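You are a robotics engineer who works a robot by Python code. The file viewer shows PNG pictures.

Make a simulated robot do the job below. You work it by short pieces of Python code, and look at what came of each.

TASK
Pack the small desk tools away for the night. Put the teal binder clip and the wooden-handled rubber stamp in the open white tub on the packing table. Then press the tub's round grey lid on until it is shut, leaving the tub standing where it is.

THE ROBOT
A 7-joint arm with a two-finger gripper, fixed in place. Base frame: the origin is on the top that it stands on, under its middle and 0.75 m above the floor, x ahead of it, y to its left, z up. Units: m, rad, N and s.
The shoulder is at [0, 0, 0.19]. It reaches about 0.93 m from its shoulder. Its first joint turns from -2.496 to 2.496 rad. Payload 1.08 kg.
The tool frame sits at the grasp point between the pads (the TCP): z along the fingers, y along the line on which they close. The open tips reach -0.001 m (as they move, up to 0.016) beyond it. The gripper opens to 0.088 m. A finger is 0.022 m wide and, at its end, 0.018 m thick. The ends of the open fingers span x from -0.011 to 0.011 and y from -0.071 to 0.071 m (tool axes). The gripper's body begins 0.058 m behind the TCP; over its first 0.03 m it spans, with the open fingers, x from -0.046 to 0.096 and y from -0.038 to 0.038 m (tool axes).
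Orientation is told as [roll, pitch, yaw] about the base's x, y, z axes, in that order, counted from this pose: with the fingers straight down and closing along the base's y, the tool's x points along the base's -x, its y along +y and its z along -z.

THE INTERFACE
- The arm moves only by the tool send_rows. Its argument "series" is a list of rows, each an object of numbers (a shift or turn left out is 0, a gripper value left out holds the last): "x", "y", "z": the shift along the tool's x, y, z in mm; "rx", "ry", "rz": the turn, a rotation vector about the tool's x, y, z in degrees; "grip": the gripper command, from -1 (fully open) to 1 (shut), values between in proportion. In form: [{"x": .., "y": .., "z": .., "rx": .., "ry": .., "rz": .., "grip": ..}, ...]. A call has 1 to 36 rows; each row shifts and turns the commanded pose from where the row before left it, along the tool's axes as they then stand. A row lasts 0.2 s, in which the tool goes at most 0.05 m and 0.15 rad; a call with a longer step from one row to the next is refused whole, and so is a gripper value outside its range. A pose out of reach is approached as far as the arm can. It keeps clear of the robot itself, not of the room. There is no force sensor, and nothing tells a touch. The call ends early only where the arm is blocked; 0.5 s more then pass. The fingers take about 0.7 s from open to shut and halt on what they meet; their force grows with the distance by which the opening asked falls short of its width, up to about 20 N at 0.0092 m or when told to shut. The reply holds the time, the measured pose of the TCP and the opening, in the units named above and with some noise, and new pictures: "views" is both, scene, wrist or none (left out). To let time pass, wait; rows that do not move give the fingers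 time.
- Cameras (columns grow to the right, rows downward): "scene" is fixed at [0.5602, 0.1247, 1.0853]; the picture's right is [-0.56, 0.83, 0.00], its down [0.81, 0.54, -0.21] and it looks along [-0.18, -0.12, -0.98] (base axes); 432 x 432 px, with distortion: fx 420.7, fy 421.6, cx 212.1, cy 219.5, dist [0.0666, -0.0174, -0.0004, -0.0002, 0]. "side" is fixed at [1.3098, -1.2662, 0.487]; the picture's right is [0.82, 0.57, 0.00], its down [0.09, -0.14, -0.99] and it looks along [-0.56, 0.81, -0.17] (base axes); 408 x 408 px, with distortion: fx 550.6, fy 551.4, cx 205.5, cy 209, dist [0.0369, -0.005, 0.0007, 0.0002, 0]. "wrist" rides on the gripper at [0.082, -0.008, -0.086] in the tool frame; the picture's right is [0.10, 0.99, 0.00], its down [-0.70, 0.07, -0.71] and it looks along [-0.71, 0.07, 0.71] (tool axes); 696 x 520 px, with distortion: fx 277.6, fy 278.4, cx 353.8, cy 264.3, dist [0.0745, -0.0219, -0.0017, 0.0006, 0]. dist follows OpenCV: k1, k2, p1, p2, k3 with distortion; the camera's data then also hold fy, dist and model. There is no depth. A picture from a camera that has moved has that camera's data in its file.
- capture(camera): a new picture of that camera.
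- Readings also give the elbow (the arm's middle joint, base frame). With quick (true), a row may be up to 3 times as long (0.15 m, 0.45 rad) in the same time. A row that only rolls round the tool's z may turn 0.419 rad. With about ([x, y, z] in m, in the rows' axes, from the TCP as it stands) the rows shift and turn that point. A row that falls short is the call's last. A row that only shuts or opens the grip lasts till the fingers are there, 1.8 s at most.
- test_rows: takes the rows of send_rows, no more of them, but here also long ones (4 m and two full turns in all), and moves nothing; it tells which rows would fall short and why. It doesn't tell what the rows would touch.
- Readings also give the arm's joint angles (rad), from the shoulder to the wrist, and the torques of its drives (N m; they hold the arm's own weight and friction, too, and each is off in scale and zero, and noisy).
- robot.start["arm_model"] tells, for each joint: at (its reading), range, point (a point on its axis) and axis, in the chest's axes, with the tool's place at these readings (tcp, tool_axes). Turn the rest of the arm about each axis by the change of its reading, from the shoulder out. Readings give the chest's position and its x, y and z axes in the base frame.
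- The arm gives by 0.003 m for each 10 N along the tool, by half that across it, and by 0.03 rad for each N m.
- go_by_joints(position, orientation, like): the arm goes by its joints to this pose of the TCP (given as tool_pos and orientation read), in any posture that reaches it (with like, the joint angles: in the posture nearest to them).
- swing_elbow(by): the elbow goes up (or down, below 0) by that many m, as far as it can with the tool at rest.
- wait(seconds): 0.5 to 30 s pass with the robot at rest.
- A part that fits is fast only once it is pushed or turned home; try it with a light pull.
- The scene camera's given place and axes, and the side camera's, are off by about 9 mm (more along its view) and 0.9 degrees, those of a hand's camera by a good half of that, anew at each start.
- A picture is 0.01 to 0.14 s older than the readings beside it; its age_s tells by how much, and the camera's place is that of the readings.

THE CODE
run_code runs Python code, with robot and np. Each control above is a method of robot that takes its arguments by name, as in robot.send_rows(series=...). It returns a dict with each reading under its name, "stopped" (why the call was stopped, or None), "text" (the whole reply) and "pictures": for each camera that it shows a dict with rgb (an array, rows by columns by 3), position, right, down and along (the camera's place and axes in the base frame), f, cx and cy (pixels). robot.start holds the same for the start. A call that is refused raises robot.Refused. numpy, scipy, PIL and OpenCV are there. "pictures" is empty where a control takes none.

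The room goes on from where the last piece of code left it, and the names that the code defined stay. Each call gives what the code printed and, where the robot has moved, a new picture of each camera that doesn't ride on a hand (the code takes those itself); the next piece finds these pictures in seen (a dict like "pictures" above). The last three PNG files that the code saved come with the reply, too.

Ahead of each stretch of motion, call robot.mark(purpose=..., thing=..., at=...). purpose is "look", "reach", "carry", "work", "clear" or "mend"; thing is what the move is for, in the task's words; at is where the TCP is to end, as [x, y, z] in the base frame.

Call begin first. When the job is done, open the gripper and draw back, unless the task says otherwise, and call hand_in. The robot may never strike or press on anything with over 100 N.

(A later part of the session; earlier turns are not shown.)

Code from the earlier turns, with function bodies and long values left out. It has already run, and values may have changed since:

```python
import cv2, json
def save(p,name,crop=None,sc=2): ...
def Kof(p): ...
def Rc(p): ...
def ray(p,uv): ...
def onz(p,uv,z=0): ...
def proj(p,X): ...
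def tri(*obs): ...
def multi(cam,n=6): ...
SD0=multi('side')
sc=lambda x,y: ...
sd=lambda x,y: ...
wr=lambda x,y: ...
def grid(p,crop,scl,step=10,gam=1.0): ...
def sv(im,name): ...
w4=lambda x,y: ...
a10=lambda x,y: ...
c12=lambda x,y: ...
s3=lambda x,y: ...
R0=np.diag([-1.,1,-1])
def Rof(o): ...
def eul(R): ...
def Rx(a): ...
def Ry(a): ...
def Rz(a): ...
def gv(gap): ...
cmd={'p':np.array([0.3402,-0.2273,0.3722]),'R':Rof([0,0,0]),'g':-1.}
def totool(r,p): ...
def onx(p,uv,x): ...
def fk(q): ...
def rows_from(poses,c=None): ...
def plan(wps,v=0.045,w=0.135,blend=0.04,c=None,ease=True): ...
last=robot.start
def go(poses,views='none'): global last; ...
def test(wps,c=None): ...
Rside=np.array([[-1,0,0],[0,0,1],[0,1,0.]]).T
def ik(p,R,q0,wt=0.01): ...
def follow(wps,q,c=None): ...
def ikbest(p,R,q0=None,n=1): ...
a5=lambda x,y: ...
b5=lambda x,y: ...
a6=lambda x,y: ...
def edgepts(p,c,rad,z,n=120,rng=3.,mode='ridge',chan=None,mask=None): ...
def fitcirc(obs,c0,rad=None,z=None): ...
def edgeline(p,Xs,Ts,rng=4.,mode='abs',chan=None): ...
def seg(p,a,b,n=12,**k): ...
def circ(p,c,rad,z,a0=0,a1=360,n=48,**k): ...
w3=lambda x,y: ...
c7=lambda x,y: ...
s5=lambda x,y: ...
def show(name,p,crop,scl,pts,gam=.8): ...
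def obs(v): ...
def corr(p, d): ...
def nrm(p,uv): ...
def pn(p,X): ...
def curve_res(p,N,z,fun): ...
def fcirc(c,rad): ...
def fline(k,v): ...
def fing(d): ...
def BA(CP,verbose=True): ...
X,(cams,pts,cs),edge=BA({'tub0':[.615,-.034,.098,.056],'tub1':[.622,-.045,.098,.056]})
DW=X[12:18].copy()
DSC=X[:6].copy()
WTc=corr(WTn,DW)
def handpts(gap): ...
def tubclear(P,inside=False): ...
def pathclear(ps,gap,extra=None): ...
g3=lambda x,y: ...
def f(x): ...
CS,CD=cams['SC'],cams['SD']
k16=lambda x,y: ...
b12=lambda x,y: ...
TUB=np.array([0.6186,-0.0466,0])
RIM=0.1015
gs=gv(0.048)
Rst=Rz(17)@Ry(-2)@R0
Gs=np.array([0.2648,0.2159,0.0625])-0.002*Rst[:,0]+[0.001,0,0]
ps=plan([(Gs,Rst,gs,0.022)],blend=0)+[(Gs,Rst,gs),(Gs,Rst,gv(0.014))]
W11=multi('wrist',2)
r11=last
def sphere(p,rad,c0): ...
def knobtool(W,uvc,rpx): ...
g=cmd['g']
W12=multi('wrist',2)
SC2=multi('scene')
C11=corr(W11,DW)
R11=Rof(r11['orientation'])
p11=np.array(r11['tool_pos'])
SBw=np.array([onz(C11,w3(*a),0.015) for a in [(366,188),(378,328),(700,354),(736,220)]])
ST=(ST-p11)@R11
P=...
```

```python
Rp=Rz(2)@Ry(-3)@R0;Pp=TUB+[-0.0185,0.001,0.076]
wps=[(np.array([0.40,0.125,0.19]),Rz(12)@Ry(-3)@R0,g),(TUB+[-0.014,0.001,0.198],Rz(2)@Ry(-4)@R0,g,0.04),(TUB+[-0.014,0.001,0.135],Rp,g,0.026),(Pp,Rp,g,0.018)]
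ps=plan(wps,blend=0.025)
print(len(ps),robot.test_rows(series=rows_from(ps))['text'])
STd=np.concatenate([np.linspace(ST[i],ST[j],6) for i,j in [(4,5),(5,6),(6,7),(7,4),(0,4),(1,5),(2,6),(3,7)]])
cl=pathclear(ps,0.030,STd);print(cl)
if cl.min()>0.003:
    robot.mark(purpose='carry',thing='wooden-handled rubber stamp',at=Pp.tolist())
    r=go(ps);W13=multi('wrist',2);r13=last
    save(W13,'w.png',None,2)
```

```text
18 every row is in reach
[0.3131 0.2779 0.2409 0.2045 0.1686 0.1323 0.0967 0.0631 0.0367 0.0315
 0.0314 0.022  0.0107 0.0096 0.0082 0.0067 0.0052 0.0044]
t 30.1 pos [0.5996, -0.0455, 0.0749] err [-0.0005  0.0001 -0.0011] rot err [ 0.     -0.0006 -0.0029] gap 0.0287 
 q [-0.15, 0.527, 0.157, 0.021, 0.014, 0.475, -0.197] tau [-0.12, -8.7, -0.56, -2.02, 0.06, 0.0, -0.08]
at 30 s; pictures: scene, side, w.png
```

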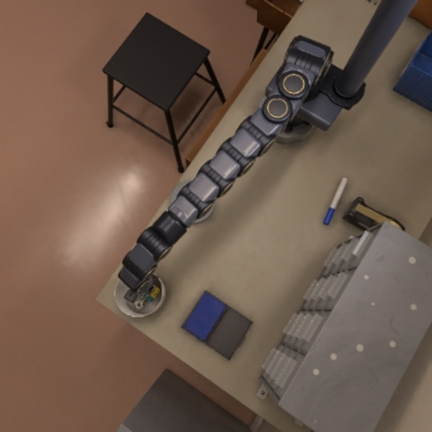

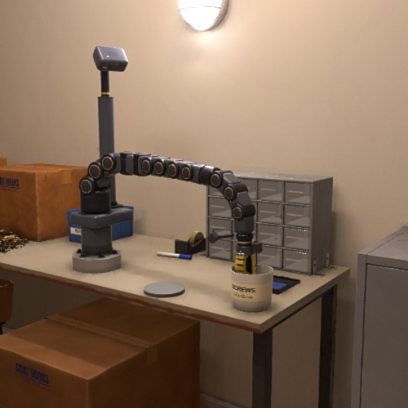

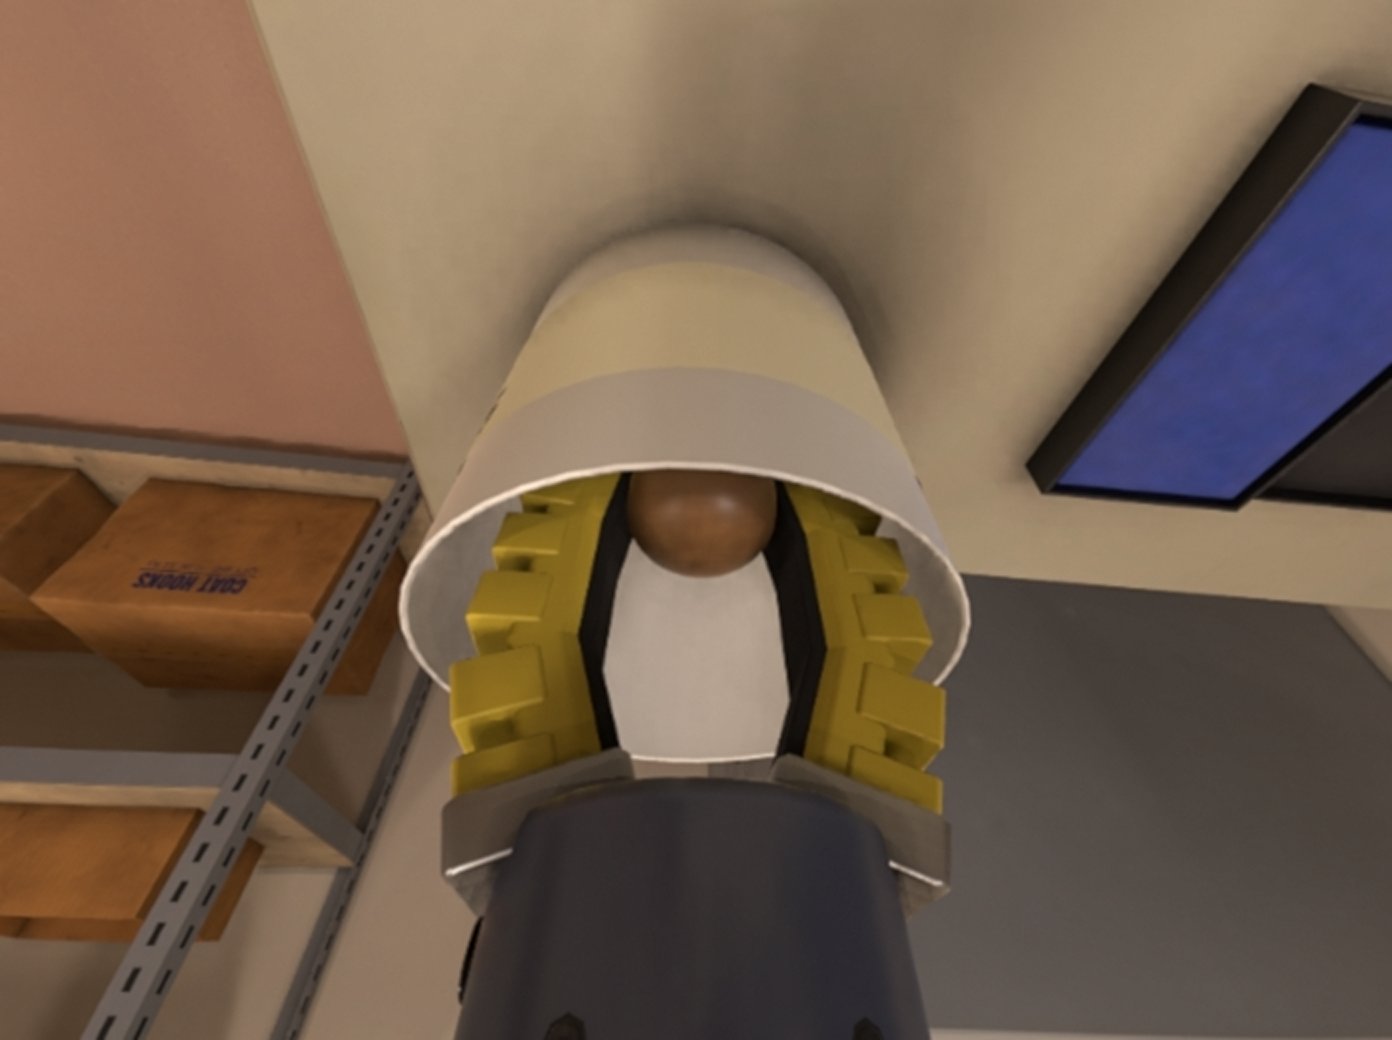

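```python
blue=lambda im: im[:,:,2]-im[:,:,0]
L0=np.array([0.349,-0.08])
eS=circ(CS,L0,.059,.009,rng=3,chan=blue);eW=circ(cams['W0'],L0,.059,.009,rng=4,chan=blue)
eD=circ(CD,L0,.059,.009,rng=2,a0=-120,a1=20,n=20,mode='abs')
print('scene',fitcirc([(CS,eS)],np.array([.349,-.08,.009,.059]),z=0.009))
print('wrist',fitcirc([(cams['W0'],eW)],np.array([.349,-.08,.009,.059]),z=0.009))
im=show(None,SD0,(135,270,195,305),18,[])
for z,col in ((0,(255,0,0)),(0.009,(0,255,0))):
    a=np.linspace(0,6.28,80)
    for q in proj(CD,np.c_[0.349+.059*np.cos(a),-0.082+.059*np.sin(a),0*a+z]): cv2.circle(im,(int((q[0]-135+.5)*18),int((q[1]-270+.5)*18)),2,col,-1)
sv(im,'a.png')
Rv=R0.copy()
LC=np.array([0.349,-0.1466+0.023,0])
for yaw in (-15,-20,-25,-30,-35):
    Rs=Rz(yaw)@Rside;zs=Rs[:,2]
    Gl=LC-0.053*zs+[0,0,0.005]
    wps=[([0.6,-0.046,0.16],Rp,0),([0.35,0.0,0.1],Rv,1),([0.35,0.0,0.016],Rv,1),([0.35,-0.05,0.016],Rv,1),([0.34,-0.1,0.08],Rz(yaw/3)@Rx(25)@R0,0),(Gl-0.06*zs+[0,0,0.06],Rz(yaw)@Rx(75)@R0,0),(Gl-0.045*zs,Rs,0),(Gl,Rs,0),(Gl+[0,0,0.06],Rs,0)]
    print('yaw',yaw,end=' ');test(wps)
wps0=wps
for yaw in (-40,-50,-60,-70,-80,-90):
    Rs=Rz(yaw)@Rside;zs=Rs[:,2];Pt=TUB-0.073*zs+[0,0,0.107]
    print('tub yaw',yaw,end=' ');test(wps0+[(Pt+[-0.1,-0.03,0.03],Rs,0),(Pt,Rs,0),(Pt-0.04*zs,Rs,0)])
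```

```text
scene (array([ 0.3498, -0.0811,  0.009 ,  0.0607]), 0.3117053990684231)
wrist (array([ 0.3497, -0.0803,  0.009 ,  0.0605]), 0.3704449759805196)
yaw -15 would fall short: row 7 (row 7: joint 2, 6 at its end (1 is at the shoulder); short by 0.021 m and 0.087 rad; another posture of the arm reaches the last pose)
yaw -20 would fall short: row 7 (row 7: joint 2, 6 at its end (1 is at the shoulder); short by 0.006 m and 0.017 rad; another posture of the arm reaches the last pose)
yaw -25 every row is in reach
yaw -30 every row is in reach
yaw -35 every row is in reach
tub yaw -40 every row is in reach
tub yaw -50 every row is in reach
tub yaw -60 every row is in reach
tub yaw -70 every row is in reach
tub yaw -80 every row is in reach
tub yaw -90 every row is in reach
at 31 s; pictures: scene, side, a.png
```

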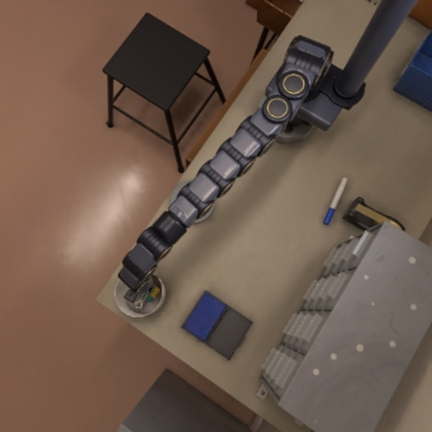

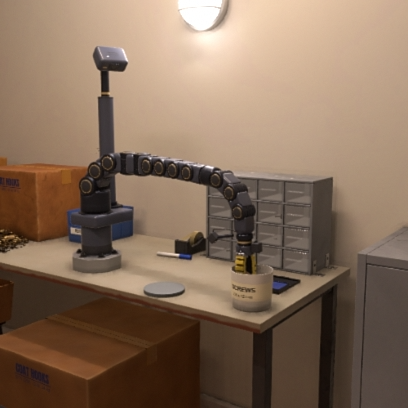

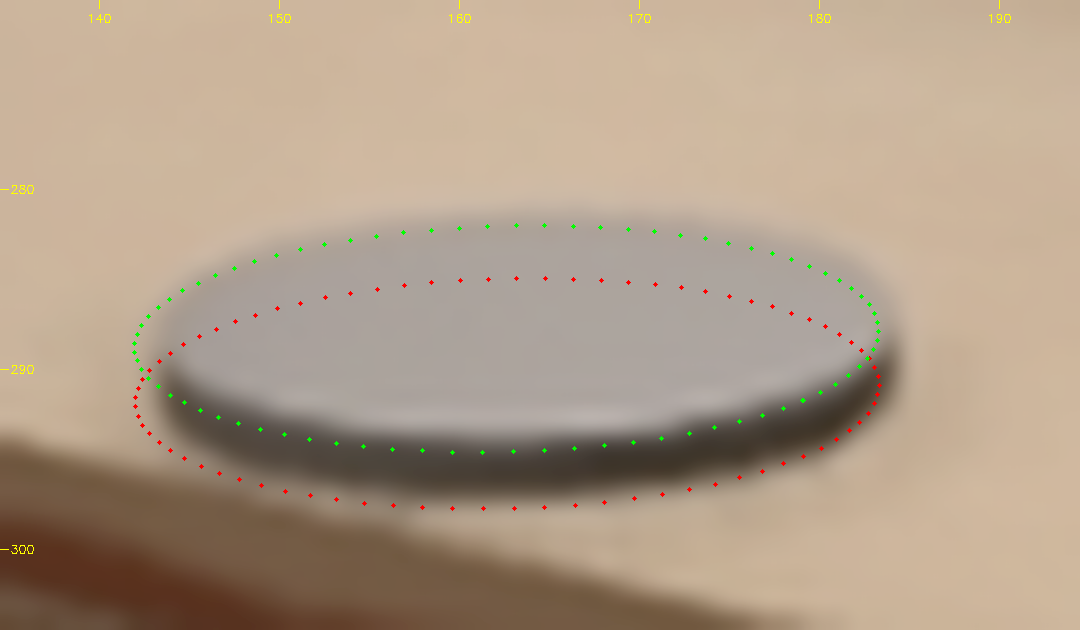

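```python
w6=lambda x,y:((x+.5)/3-.5+170,(y+.5)/3-.5+60)
for n,a in dict(tipL=(490,476),tipR=(600,484),t1L=(420,484),t1Lb=(398,515),t1R=(675,503),t1Rb=(693,537),t2L=(358,555),t3L=(300,622),kn=(386,775),tipin=(530,530)).items(): print(n,onx(WTc,w6(*a),0.011))
L0=np.array([0.350,-0.0806,0]);LR=0.0598
gr=gv(0.0355)
robot.mark(purpose='clear',thing='wooden-handled rubber stamp',at=(TUB+[-0.018,0,0.145]).tolist())
c=dict(cmd);c['g']=gr
Ppre=np.array([0.350,0.007,0.0150])
full=plan([(Pp+[0.002,0,0.03],Rp,gr,0.022),(TUB+[-0.02,0.002,0.16],Rp,gr,0.035),(np.array([0.49,-0.018,0.145]),Ry(-2)@R0,0.7),(Ppre+[0.002,0.003,0.05],R0,1.0),(Ppre,R0,1.0,0.018)],blend=0.022,c=c)
ps=[(Pp,Rp,gr),(Pp,Rp,gr)]+full
print(len(ps),robot.test_rows(series=rows_from(ps))['text']);print(pathclear(ps,0.037)[:10])
for p in ps:print(p[0],round(p[2],2))
```

```text
tipL [ 0.011  -0.0085  0.0133]
tipR [0.011  0.0078 0.0135]
t1L [ 0.011  -0.0184  0.01  ]
t1Lb [ 0.011  -0.0206  0.0026]
t1R [0.011  0.0188 0.0102]
t1Rb [0.011  0.0206 0.0026]
t2L [ 0.011  -0.0246 -0.0062]
t3L [ 0.011  -0.0293 -0.0188]
kn [ 0.011  -0.0164 -0.0395]
tipin [ 0.011  -0.0024  0.0015]
15 every row is in reach
[0.0032 0.0032 0.0032 0.0041 0.0065 0.0288 0.0363 0.0384 0.0653 0.0986]
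[ 0.6001 -0.0456  0.076 ] 0.19
[ 0.6001 -0.0456  0.076 ] 0.19
[ 0.6008 -0.0456  0.0868] 0.19
[ 0.6015 -0.0455  0.1112] 0.19
[ 0.5992 -0.0448  0.1437] 0.19
[ 0.5756 -0.039   0.1567] 0.3
[ 0.533  -0.0285  0.1509] 0.5
[ 0.4912 -0.0185  0.1426] 0.7
[ 0.4527 -0.0104  0.1234] 0.78
[ 0.4149 -0.0028  0.1015] 0.86
[0.3772 0.0049 0.0796] 0.95
[0.3531 0.0093 0.0593] 1.0
[0.3511 0.0086 0.0415] 1.0
[0.3504 0.0075 0.0238] 1.0
[0.35  0.007 0.015] 1.0
at 31 s; pictures: scene, side
```

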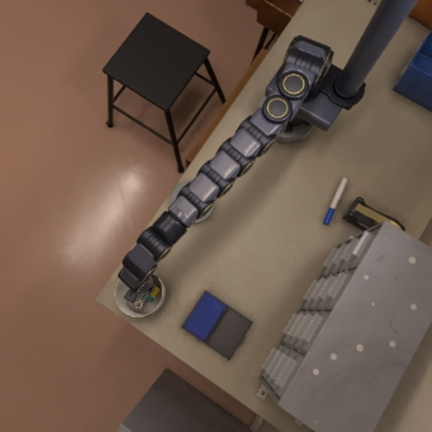

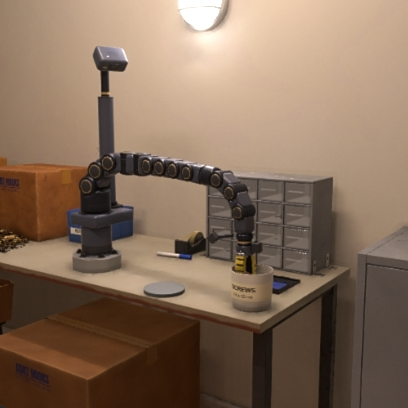

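```python
Ppre=np.array([0.350,0.007,0.0178])
full=plan([(Pp+[0.002,0,0.03],Rp,gr,0.022),(TUB+[-0.02,0.002,0.16],Rp,gr,0.035),(np.array([0.49,-0.018,0.145]),Ry(-2)@R0,0.7),(Ppre+[0.002,0.003,0.05],R0,1.0),(Ppre,R0,1.0,0.016)],blend=0.022,c=c)
robot.mark(purpose='clear',thing='wooden-handled rubber stamp',at=full[2][0].tolist())
r=go([(Pp,Rp,gr),(Pp,Rp,gr)]+full[:3])
W14=multi('wrist',2);r14=last;save(W14,'w.png',None,2)
```

```text
t 32.8 pos [0.5989, -0.0452, 0.1406] err [-0.001  -0.0002  0.0009] rot err [ 0.     -0.0006 -0.0029] gap 0.0374 
 q [-0.148, 0.487, 0.154, 0.019, -0.023, 0.517, -0.19] tau [0.47, -9.48, -0.89, -2.3, 0.05, -0.03, -0.11]
at 33 s; pictures: scene, side, w.png
```

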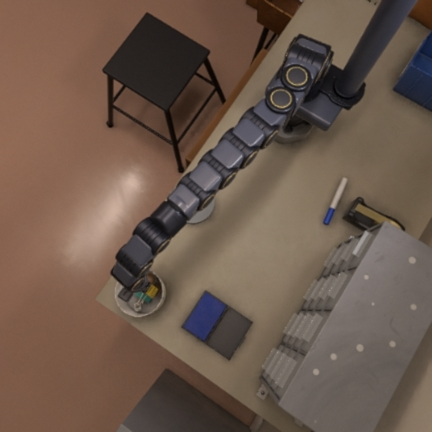

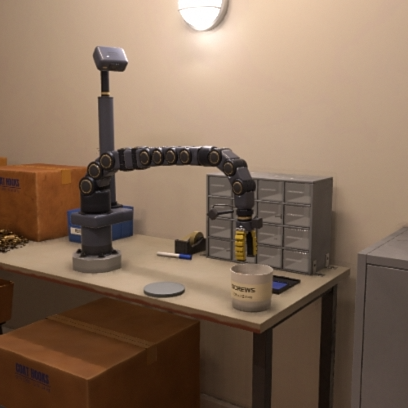

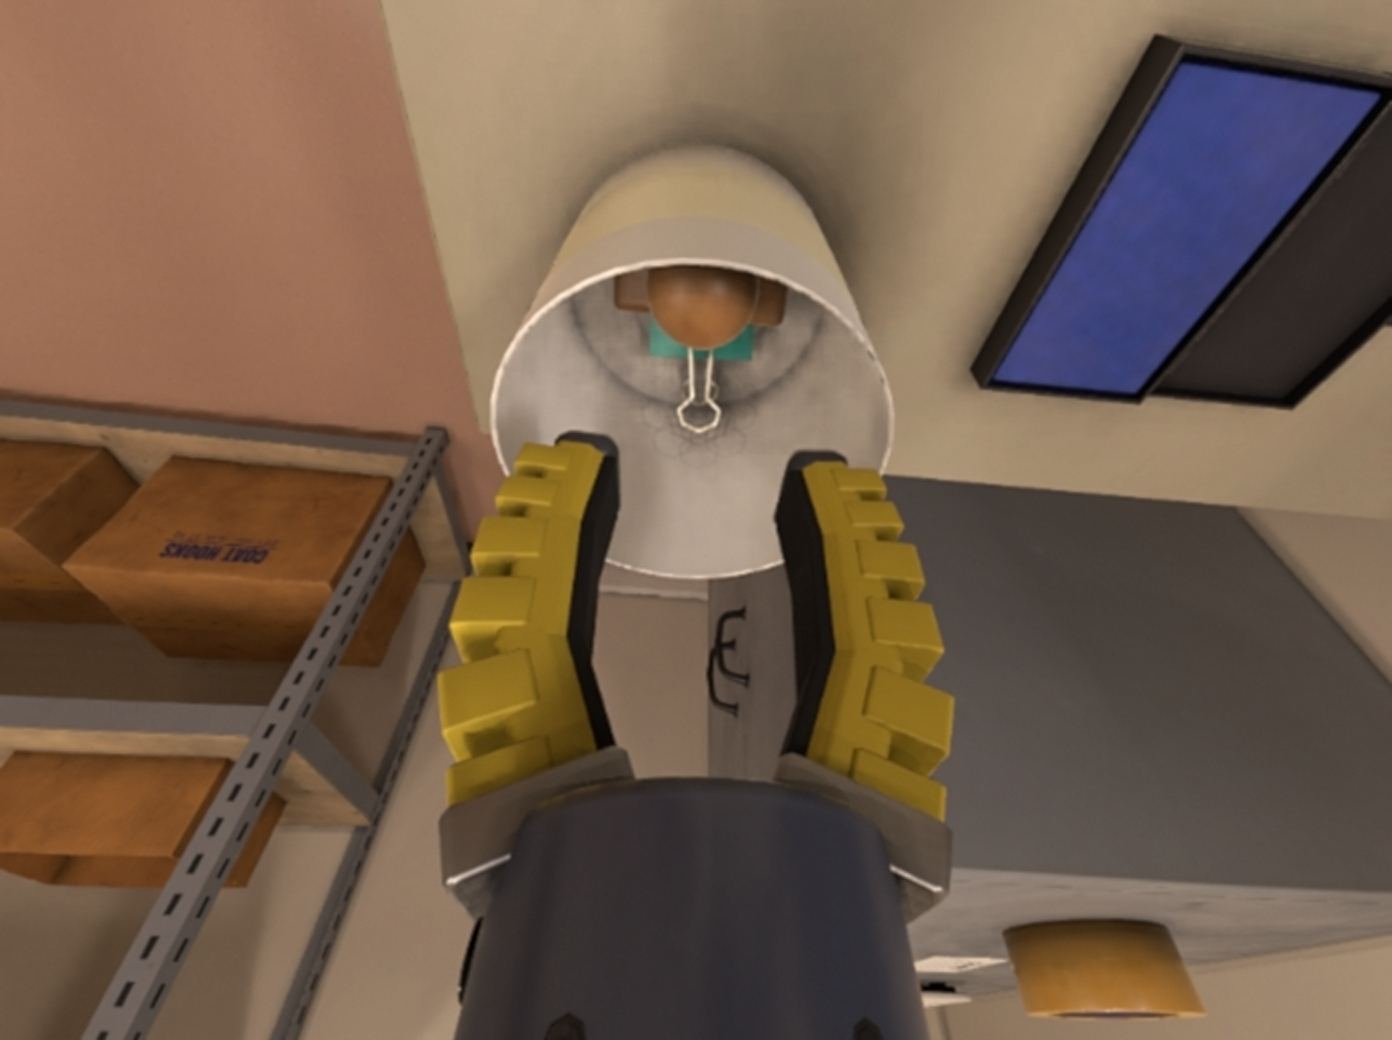

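```python
robot.mark(purpose='reach',thing="tub's round grey lid",at=Ppre.tolist())
r=go(full[3:]);W15=multi('wrist',2);r15=last;save(W15,'w.png',None,2)
SC3=multi('scene');SD3=multi('side');CS3=corr(SC3,DSC)
sv(np.hstack([grid(SC3,(105,258,175,328),10),grid(SD3,(217,250,287,320),10)]),'a.png')
C14=corr(W14,DW);o,d=ray(C14,wr(702,295));print('knob',o+d*0.016/np.sin(np.arctan(27.2/278)))
print(fitcirc([(C14,circ(C14,TUB,.0554,RIM,mode='ridge',rng=4,a0=75,a1=285,n=50))],np.array([.618,-.046,.1,.055]),rad=0.0554))
```

```text
t 35.4 pos [0.3458, 0.0082, 0.0169] err [-0.0042  0.0012 -0.0009] rot err [0.001 0.    0.001] gap 0.0001 
 q [-0.051, 0.312, 0.059, 0.52, -0.531, 0.047, 0.482] tau [-0.17, -6.69, -0.67, -0.55, 0.04, 0.03, -0.06]
knob [ 0.5813 -0.0482  0.0753]
(array([ 0.6175, -0.0462,  0.1009,  0.0554]), 0.09581790196060841)
at 35 s; pictures: scene, side, w.png, a.png
```

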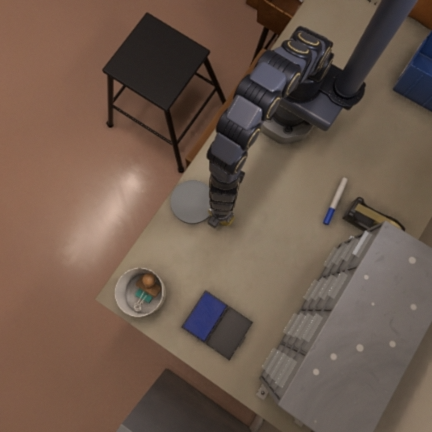

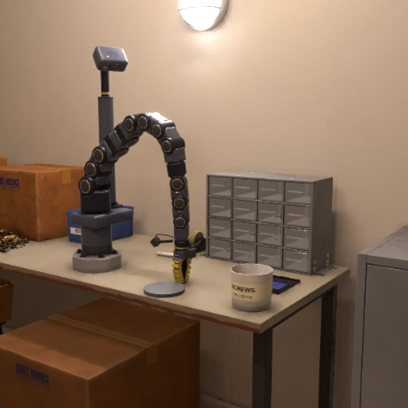

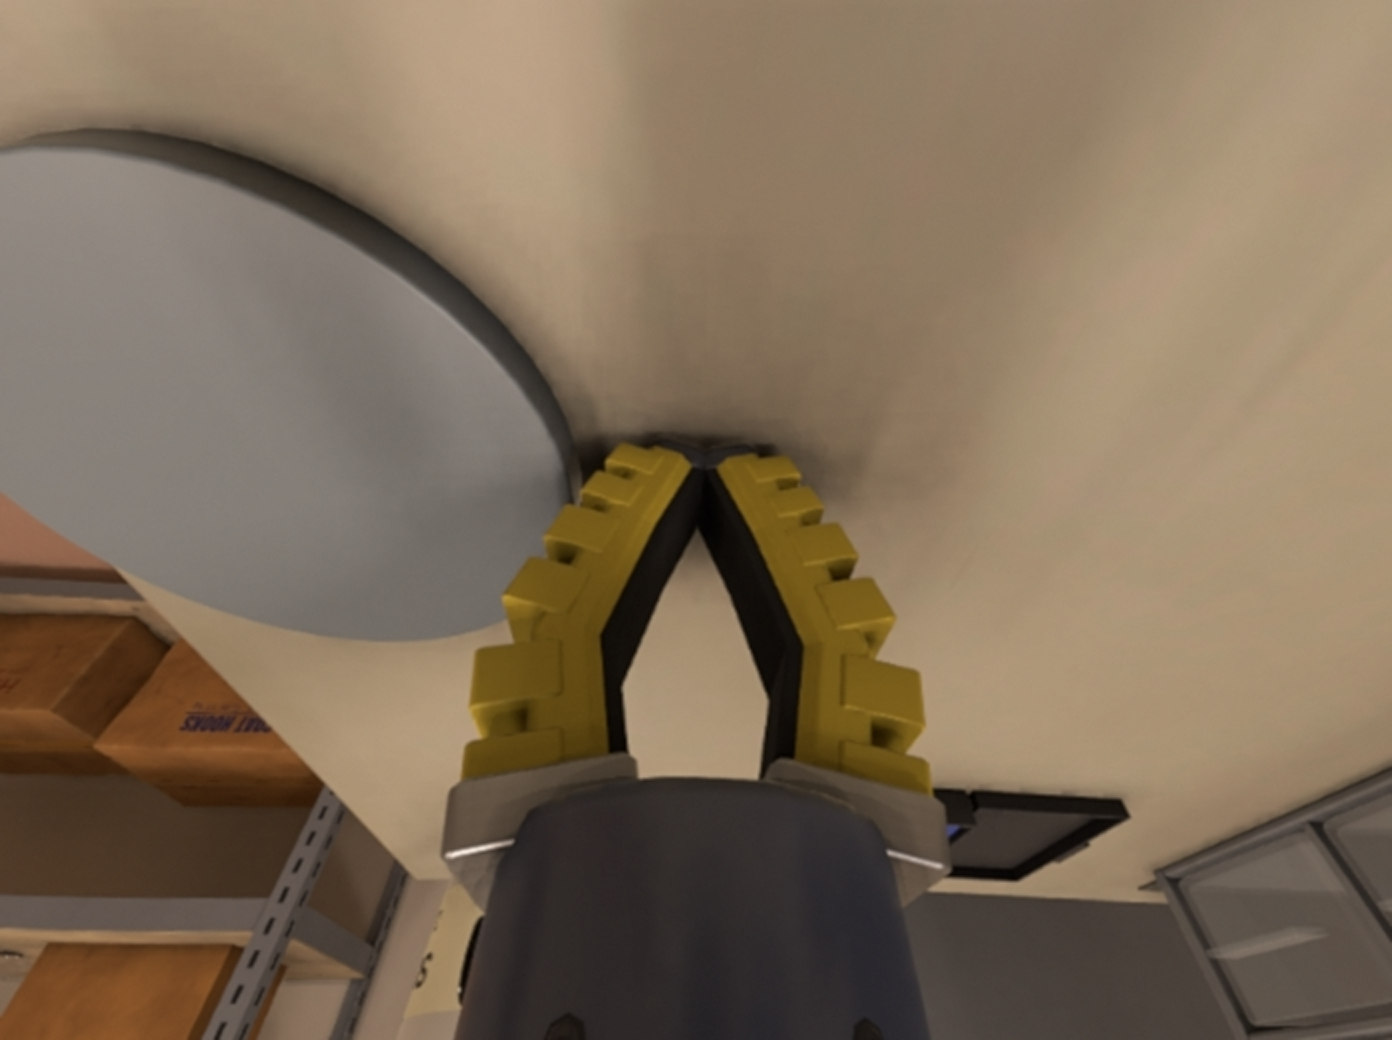

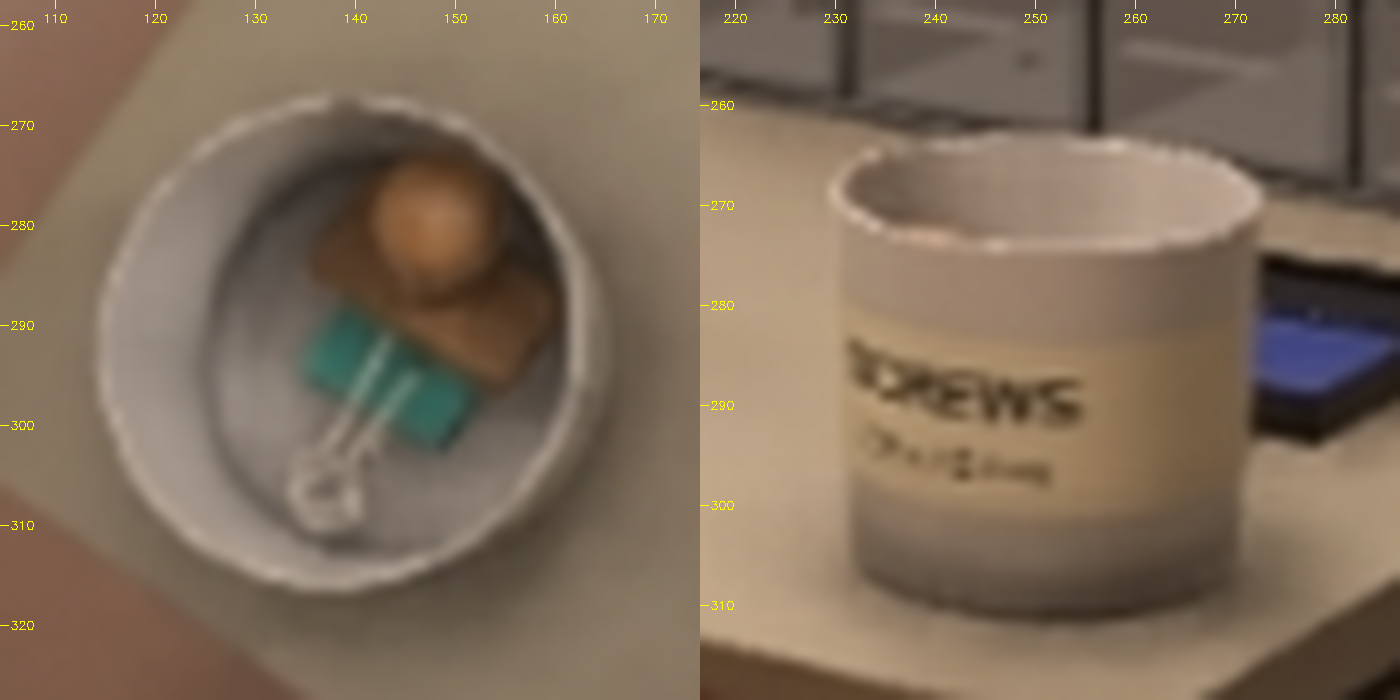

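```python
rr_=robot.capture(camera='wrist');print(rr_['text'])
C15=corr(W15,DW)
top=[wr(*a) for a in [(40,147),(130,153),(230,181),(330,229),(420,291),(490,353),(540,418),(563,470),(460,634),(380,641),(280,631),(190,603),(60,536),(5,497)]]
bot=[wr(*a) for a in [(90,129),(170,135),(260,160),(350,205),(440,268),(510,333),(555,395),(576,450)]]
print(fitcirc([(C15,bot)],np.array([.35,-.08,0,.06]),z=0))
for z in (.007,.009,.011): print(fitcirc([(C15,top)],np.array([.35,-.08,0,.06]),z=z))
```

```text
taken
(array([ 0.3517, -0.0814,  0.    ,  0.0606]), 0.08469647146454665)
(array([ 0.3542, -0.0844,  0.007 ,  0.0623]), 0.22190218218900645)
(array([ 0.3523, -0.0827,  0.009 ,  0.061 ]), 0.21968861254548222)
(array([ 0.3504, -0.0809,  0.011 ,  0.0597]), 0.21745227053576038)
at 35 s; pictures: none, as the robot has not moved
```

```python
Pend=np.array([0.3525,-0.0465,0.0185])
robot.mark(purpose='work',thing="tub's round grey lid",at=Pend.tolist())
r=go(plan([(np.array([0.3525,-0.001,0.0185]),R0,1.0,0.009),(Pend,R0,1.0,0.009)],blend=0.0))
W16=multi('wrist',2);r16=last;save(W16,'w.png',None,2)
```

```text
t 37.1 pos [0.3536, -0.0483, 0.0176] err [ 0.0011 -0.0018 -0.0009] rot err [ 0.001 -0.002  0.003] gap 0.0001 
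 q [0.086, 0.314, 0.091, 0.51, -0.613, 0.063, 0.368] tau [0.21, -6.48, -0.9, -0.5, -0.01, 0.04, -0.06]
at 37 s; pictures: scene, side, w.png
```

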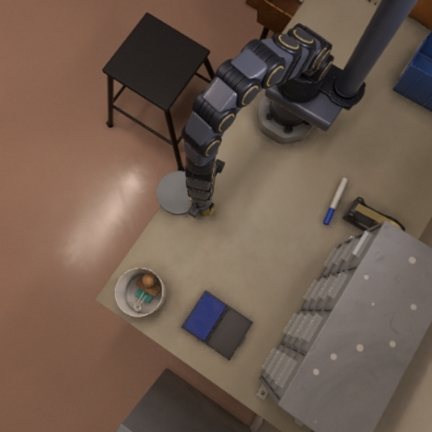

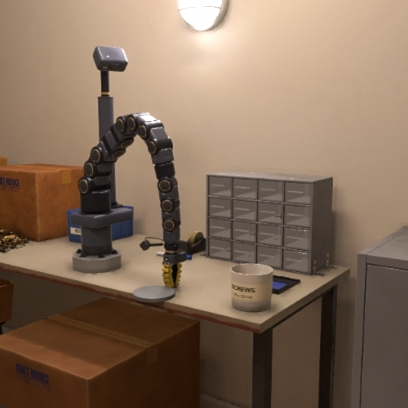

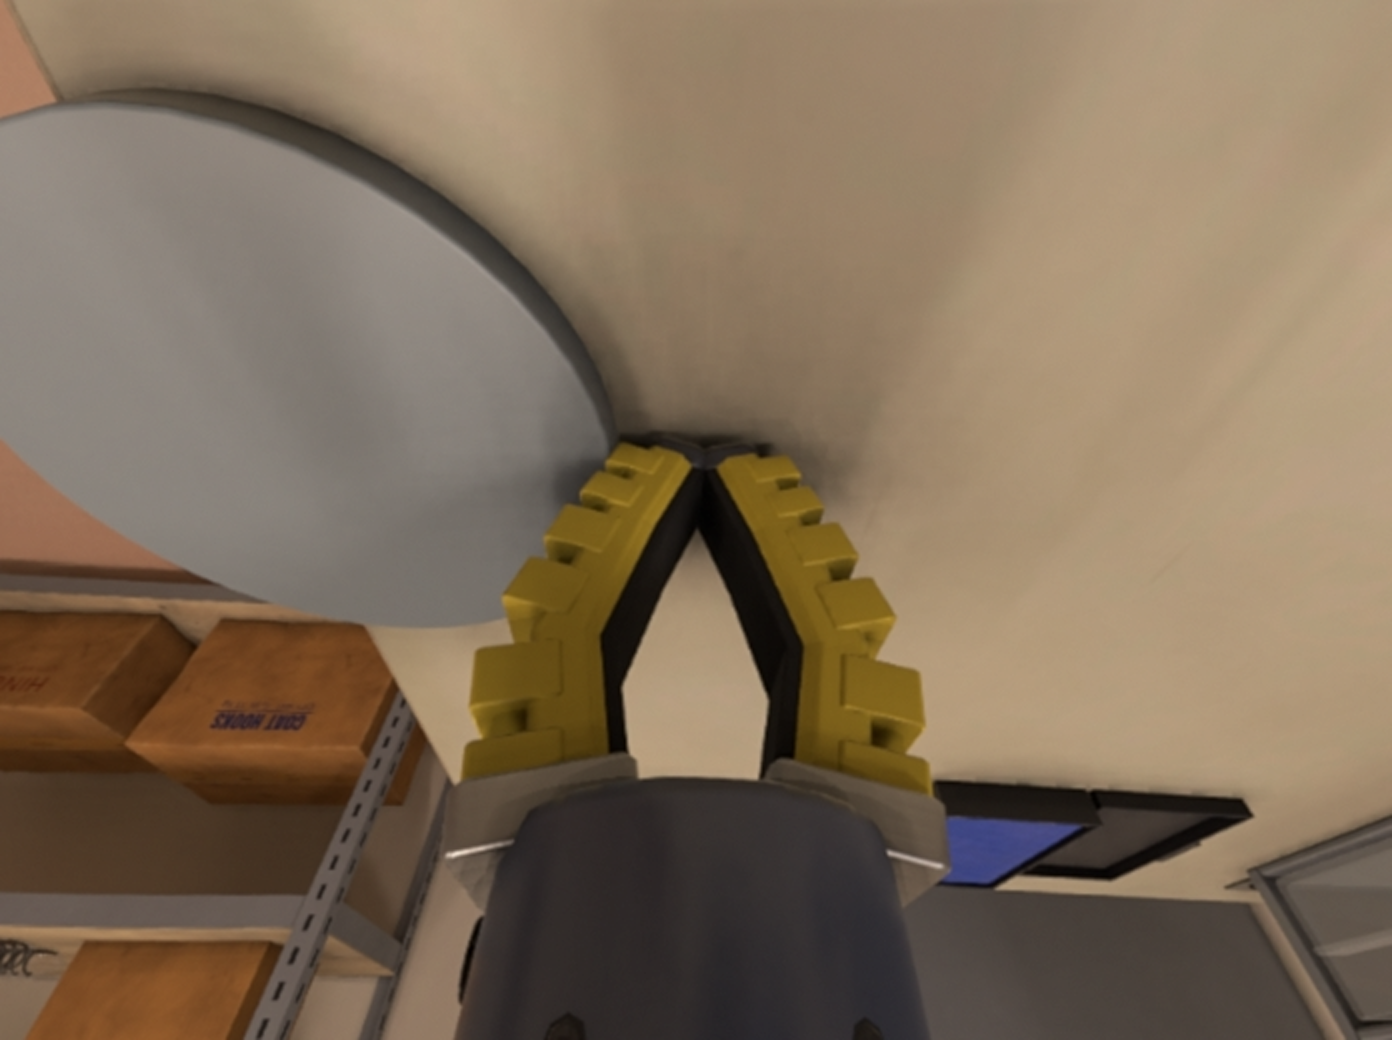

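```python
C16=corr(W16,DW)
top=[wr(*a) for a in [(5,118),(100,101),(200,116),(300,148),(400,201),(490,268),(560,345),(603,420),(480,622),(400,627),(300,610),(200,575),(100,520),(10,450)]]
Lf=fitcirc([(C16,top)],np.array([.35,-.08,0,.06]),z=0.010);print(Lf)
print([onz(C16,wr(*a)) for a in [(12,5),(55,95),(368,630),(425,735)]])
LC=np.array([Lf[0][0],Lf[0][1],0]);LR=0.0603
yaw=-27
Rs=Rz(yaw)@Rside;zs=Rs[:,2]
INS=0.018   # pad tips this far inside the lid's rim
Gl=LC-(LR-INS+0.013)*zs+[0,0,0.005]
go2=gv(0.036)
Pg=Gl-0.045*zs
wps=[(Pend+[0,0.004,0.032],R0,1.0,0.025),(np.array([0.335,-0.125,0.085]),Rz(yaw*0.45)@Rx(38)@R0,0.6),(Pg-0.012*zs+[0,0,0.04],Rz(yaw)@Rx(76)@R0,go2),(Pg,Rs,go2,0.025)]
ps=plan(wps,blend=0.025)
print(len(ps),robot.test_rows(series=rows_from(ps+plan([(Gl,Rs,go2,0.015)],c={'p':Pg,'R':Rs,'g':go2})))['text'])
def lidtable(P):
    r=np.hypot(P[:,0]-LC[0],P[:,1]-LC[1]);dl=np.hypot(np.maximum(r-LR,0),P[:,2]-np.clip(P[:,2],0,0.01))
    dt=np.hypot(np.maximum(-0.1466-P[:,1],0),P[:,2]-np.clip(P[:,2],-0.03,0));return dl.min().round(4),dt.min().round(4)
for p,R,g_ in ps+[(Gl,Rs,go2)]: print(p,lidtable(handpts((1-g_)*0.044)@R.T+p))
```

```text
(array([ 0.3508, -0.1264,  0.01  ,  0.0599]), 0.08457574193986017)
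[array([ 0.2834, -0.1459,  0.    ]), array([ 0.2935, -0.1466,  0.    ]), array([ 0.4281, -0.1468,  0.    ]), array([ 0.5023, -0.1477,  0.    ])]
15 every row is in reach
[ 0.3525 -0.045   0.0305] (np.float64(0.0109), np.float64(0.0155))
[ 0.3516 -0.047   0.0497] (np.float64(0.0263), np.float64(0.0346))
[ 0.3487 -0.0605  0.058 ] (np.float64(0.032), np.float64(0.042))
[ 0.3454 -0.076   0.0645] (np.float64(0.0367), np.float64(0.0467))
[ 0.3421 -0.0914  0.071 ] (np.float64(0.0412), np.float64(0.0512))
[ 0.3388 -0.1069  0.0774] (np.float64(0.0458), np.float64(0.0558))
[ 0.3352 -0.1227  0.0824] (np.float64(0.0489), np.float64(0.0589))
[ 0.3297 -0.1404  0.0789] (np.float64(0.0428), np.float64(0.0531))
[ 0.3232 -0.159   0.0716] (np.float64(0.0324), np.float64(0.046))
[ 0.3167 -0.1776  0.0643] (np.float64(0.0247), np.float64(0.0455))
[ 0.3103 -0.1962  0.0569] (np.float64(0.025), np.float64(0.0518))
[ 0.3038 -0.2148  0.0495] (np.float64(0.0357), np.float64(0.0621))
[ 0.3013 -0.2233  0.0364] (np.float64(0.0378), np.float64(0.0637))
[ 0.3038 -0.2186  0.0157] (np.float64(0.0298), np.float64(0.0548))
[ 0.3052 -0.2158  0.005 ] (np.float64(0.0287), np.float64(0.0508))
[ 0.3257 -0.1757  0.005 ] (np.float64(0.014), np.float64(0.0107))
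at 37 s; pictures: scene, side
```

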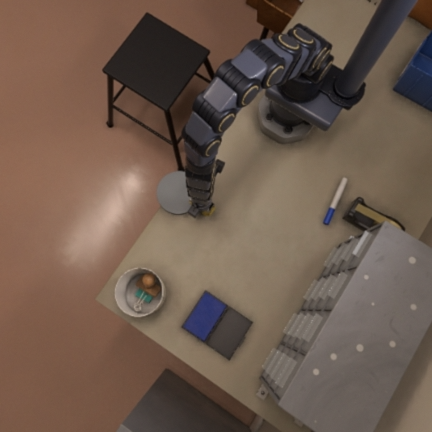

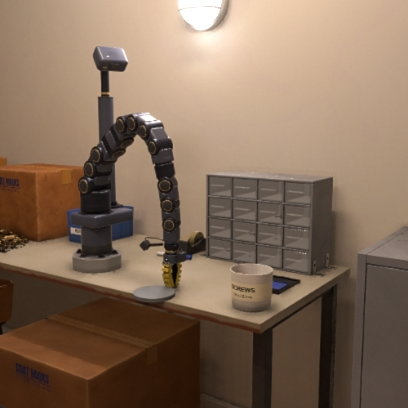

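```python
robot.mark(purpose='reach',thing="tub's round grey lid",at=Gl.tolist())
r=go(ps);print(r['elbow'])
W17=multi('wrist',3);r17=last;save(W17,'w.png',None,2)
```

```text
t 40.8 pos [0.3045, -0.2164, 0.0051] err [-0.0007 -0.0006  0.0001] rot err [-0.0007  0.0004 -0.0018] gap 0.0374 
 q [0.932, 0.646, 0.162, 0.148, 0.953, 0.688, -1.148] tau [-0.23, -7.3, 0.07, -0.92, 0.43, 0.52, -0.1]
[0.1531, -0.3372, 0.1717]
at 41 s; pictures: scene, side, w.png
```

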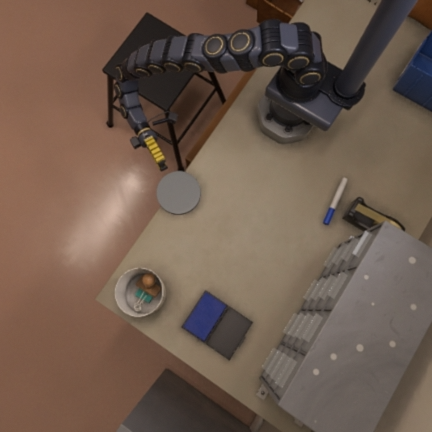

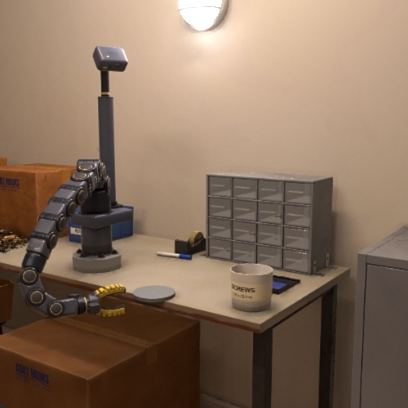

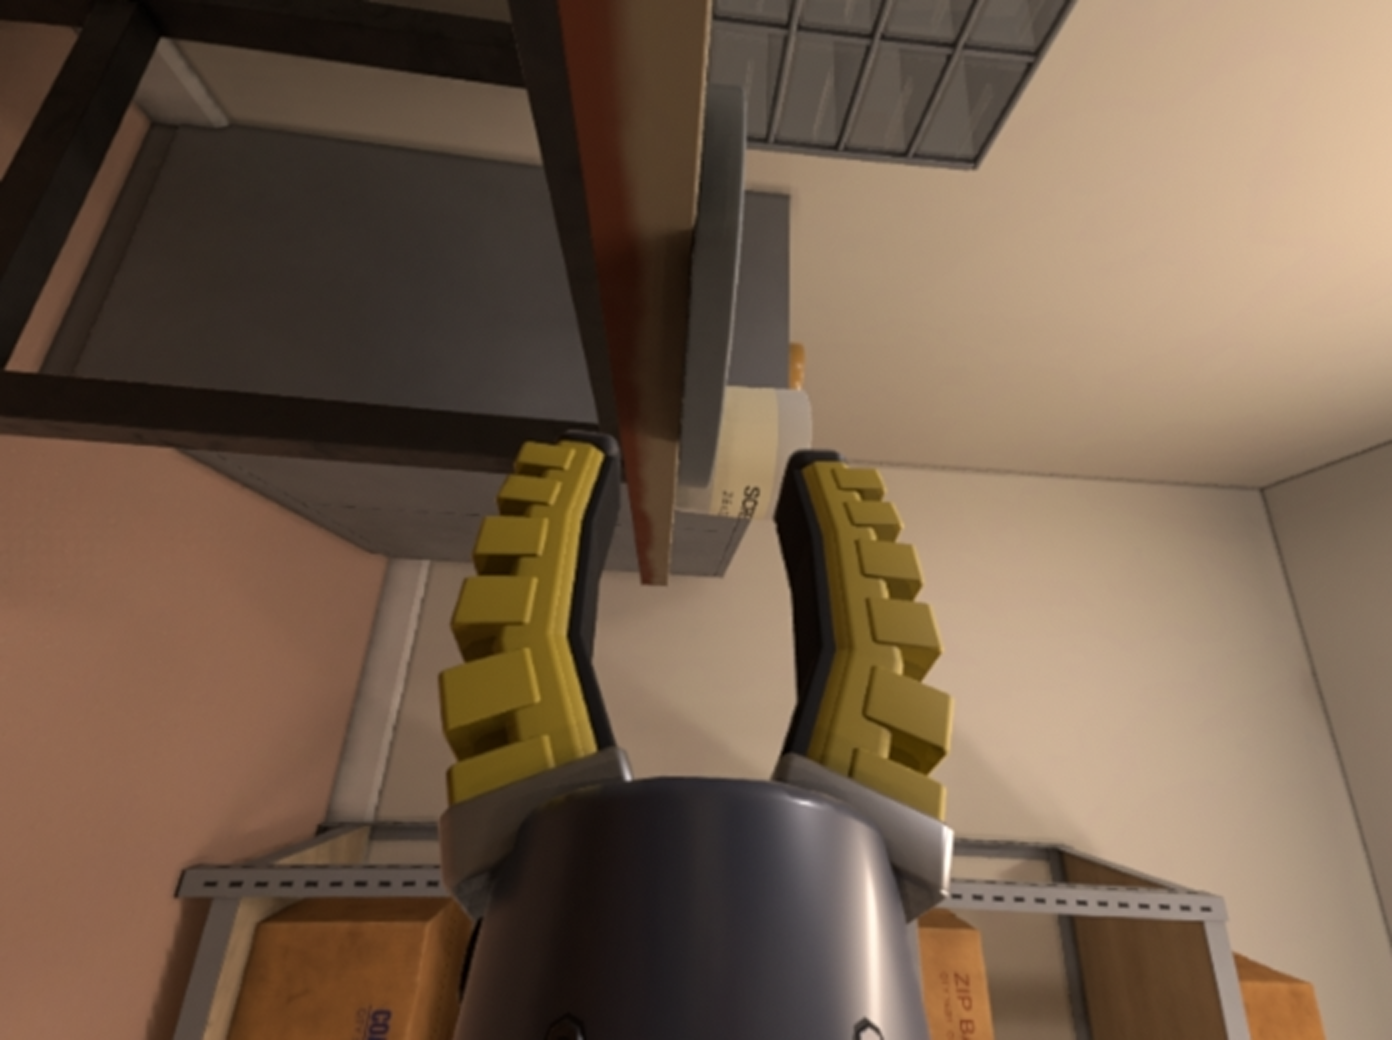

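```python
SC4=multi('scene');CS4=corr(SC4,DSC)
print(fitcirc([(CS4,circ(CS4,LC,.06,.01,rng=3,chan=blue))],np.array([.35,-.126,.01,.06]),z=0.01))
Gl=LC-(LR-0.0105)*zs+[0,0,0.0085]
print(Gl,lidtable(handpts(0.03)@Rs.T+Gl))
ps=plan([(Gl,Rs,gv(0.030),0.014)],blend=0)
print(robot.test_rows(series=rows_from(ps))['text'])
robot.mark(purpose='reach',thing="tub's round grey lid",at=Gl.tolist())
r=go(ps+[(Gl,Rs,gv(0.030)),(Gl,Rs,1.0)])
W18=multi('wrist',3);r18=last;save(W18,'w.png',(170,0,530,400),3)
```

```text
(array([ 0.35  , -0.1264,  0.01  ,  0.0607]), 0.626731134066142)
[ 0.3282 -0.1708  0.0085] (np.float64(0.0075), np.float64(0.0058))
every row is in reach
t 42.7 pos [0.327, -0.1714, 0.0092] err [-0.0012 -0.0006  0.0007] rot err [ 0.0082 -0.0064  0.0002] gap 0.0035 
 q [1.031, 0.614, 0.044, 0.216, 0.984, 0.618, -1.232] tau [0.32, -5.17, 0.28, -1.78, 0.2, -2.37, -0.01]
at 43 s; pictures: scene, side, w.png
```

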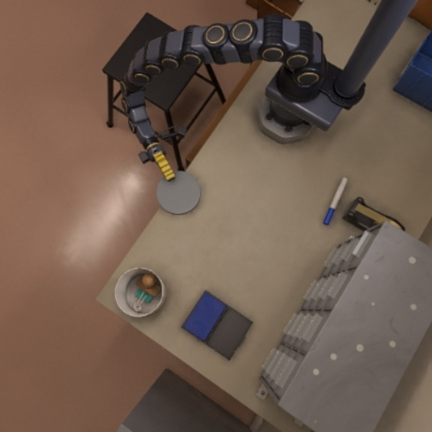

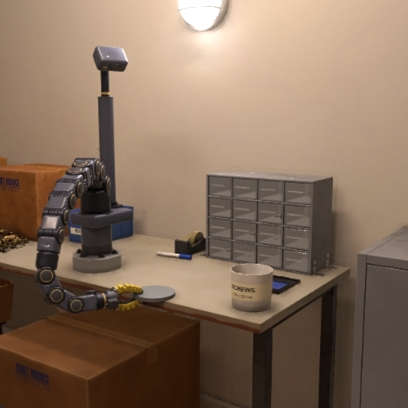

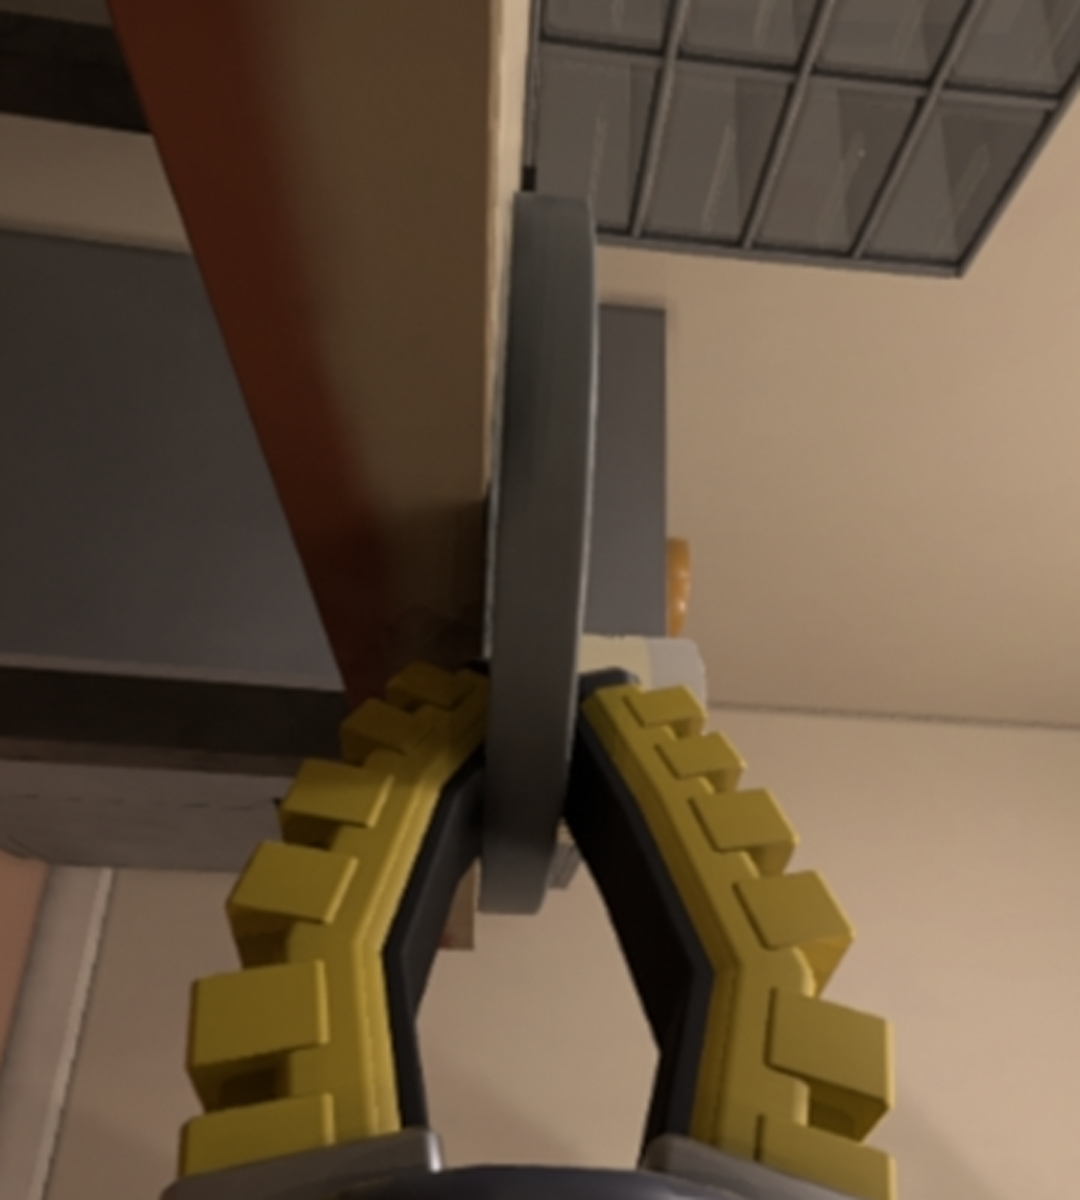

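```python
Pl=Gl+[0.015,0.012,0.06]
robot.mark(purpose='carry',thing="tub's round grey lid",at=[0.55,-0.07,0.112])
ps=plan([(Gl+[0.001,0.001,0.022],Rs,1.0,0.015),(Pl,Rz(-32)@Rside,1.0,0.022)],blend=0.01)
print(robot.test_rows(series=rows_from(ps))['text'])
r=go(ps)
W19=multi('wrist',3);r19=last;save(W19,'w.png',(170,0,530,400),3)
SC5=multi('scene');SD5=multi('side');sv(grid(SD5,(90,230,210,310),9),'a.png')
```

```text
every row is in reach
t 44.2 pos [0.3433, -0.1583, 0.0688] err [0.0001 0.0005 0.0003] rot err [-0.0036 -0.0024  0.0045] gap 0.0005 
 q [1.002, 0.525, 0.052, 0.318, 1.038, 0.574, -1.321] tau [0.42, -6.91, -0.58, -0.4, 0.29, 0.7, -0.02]
at 44 s; pictures: scene, side, w.png, a.png
```

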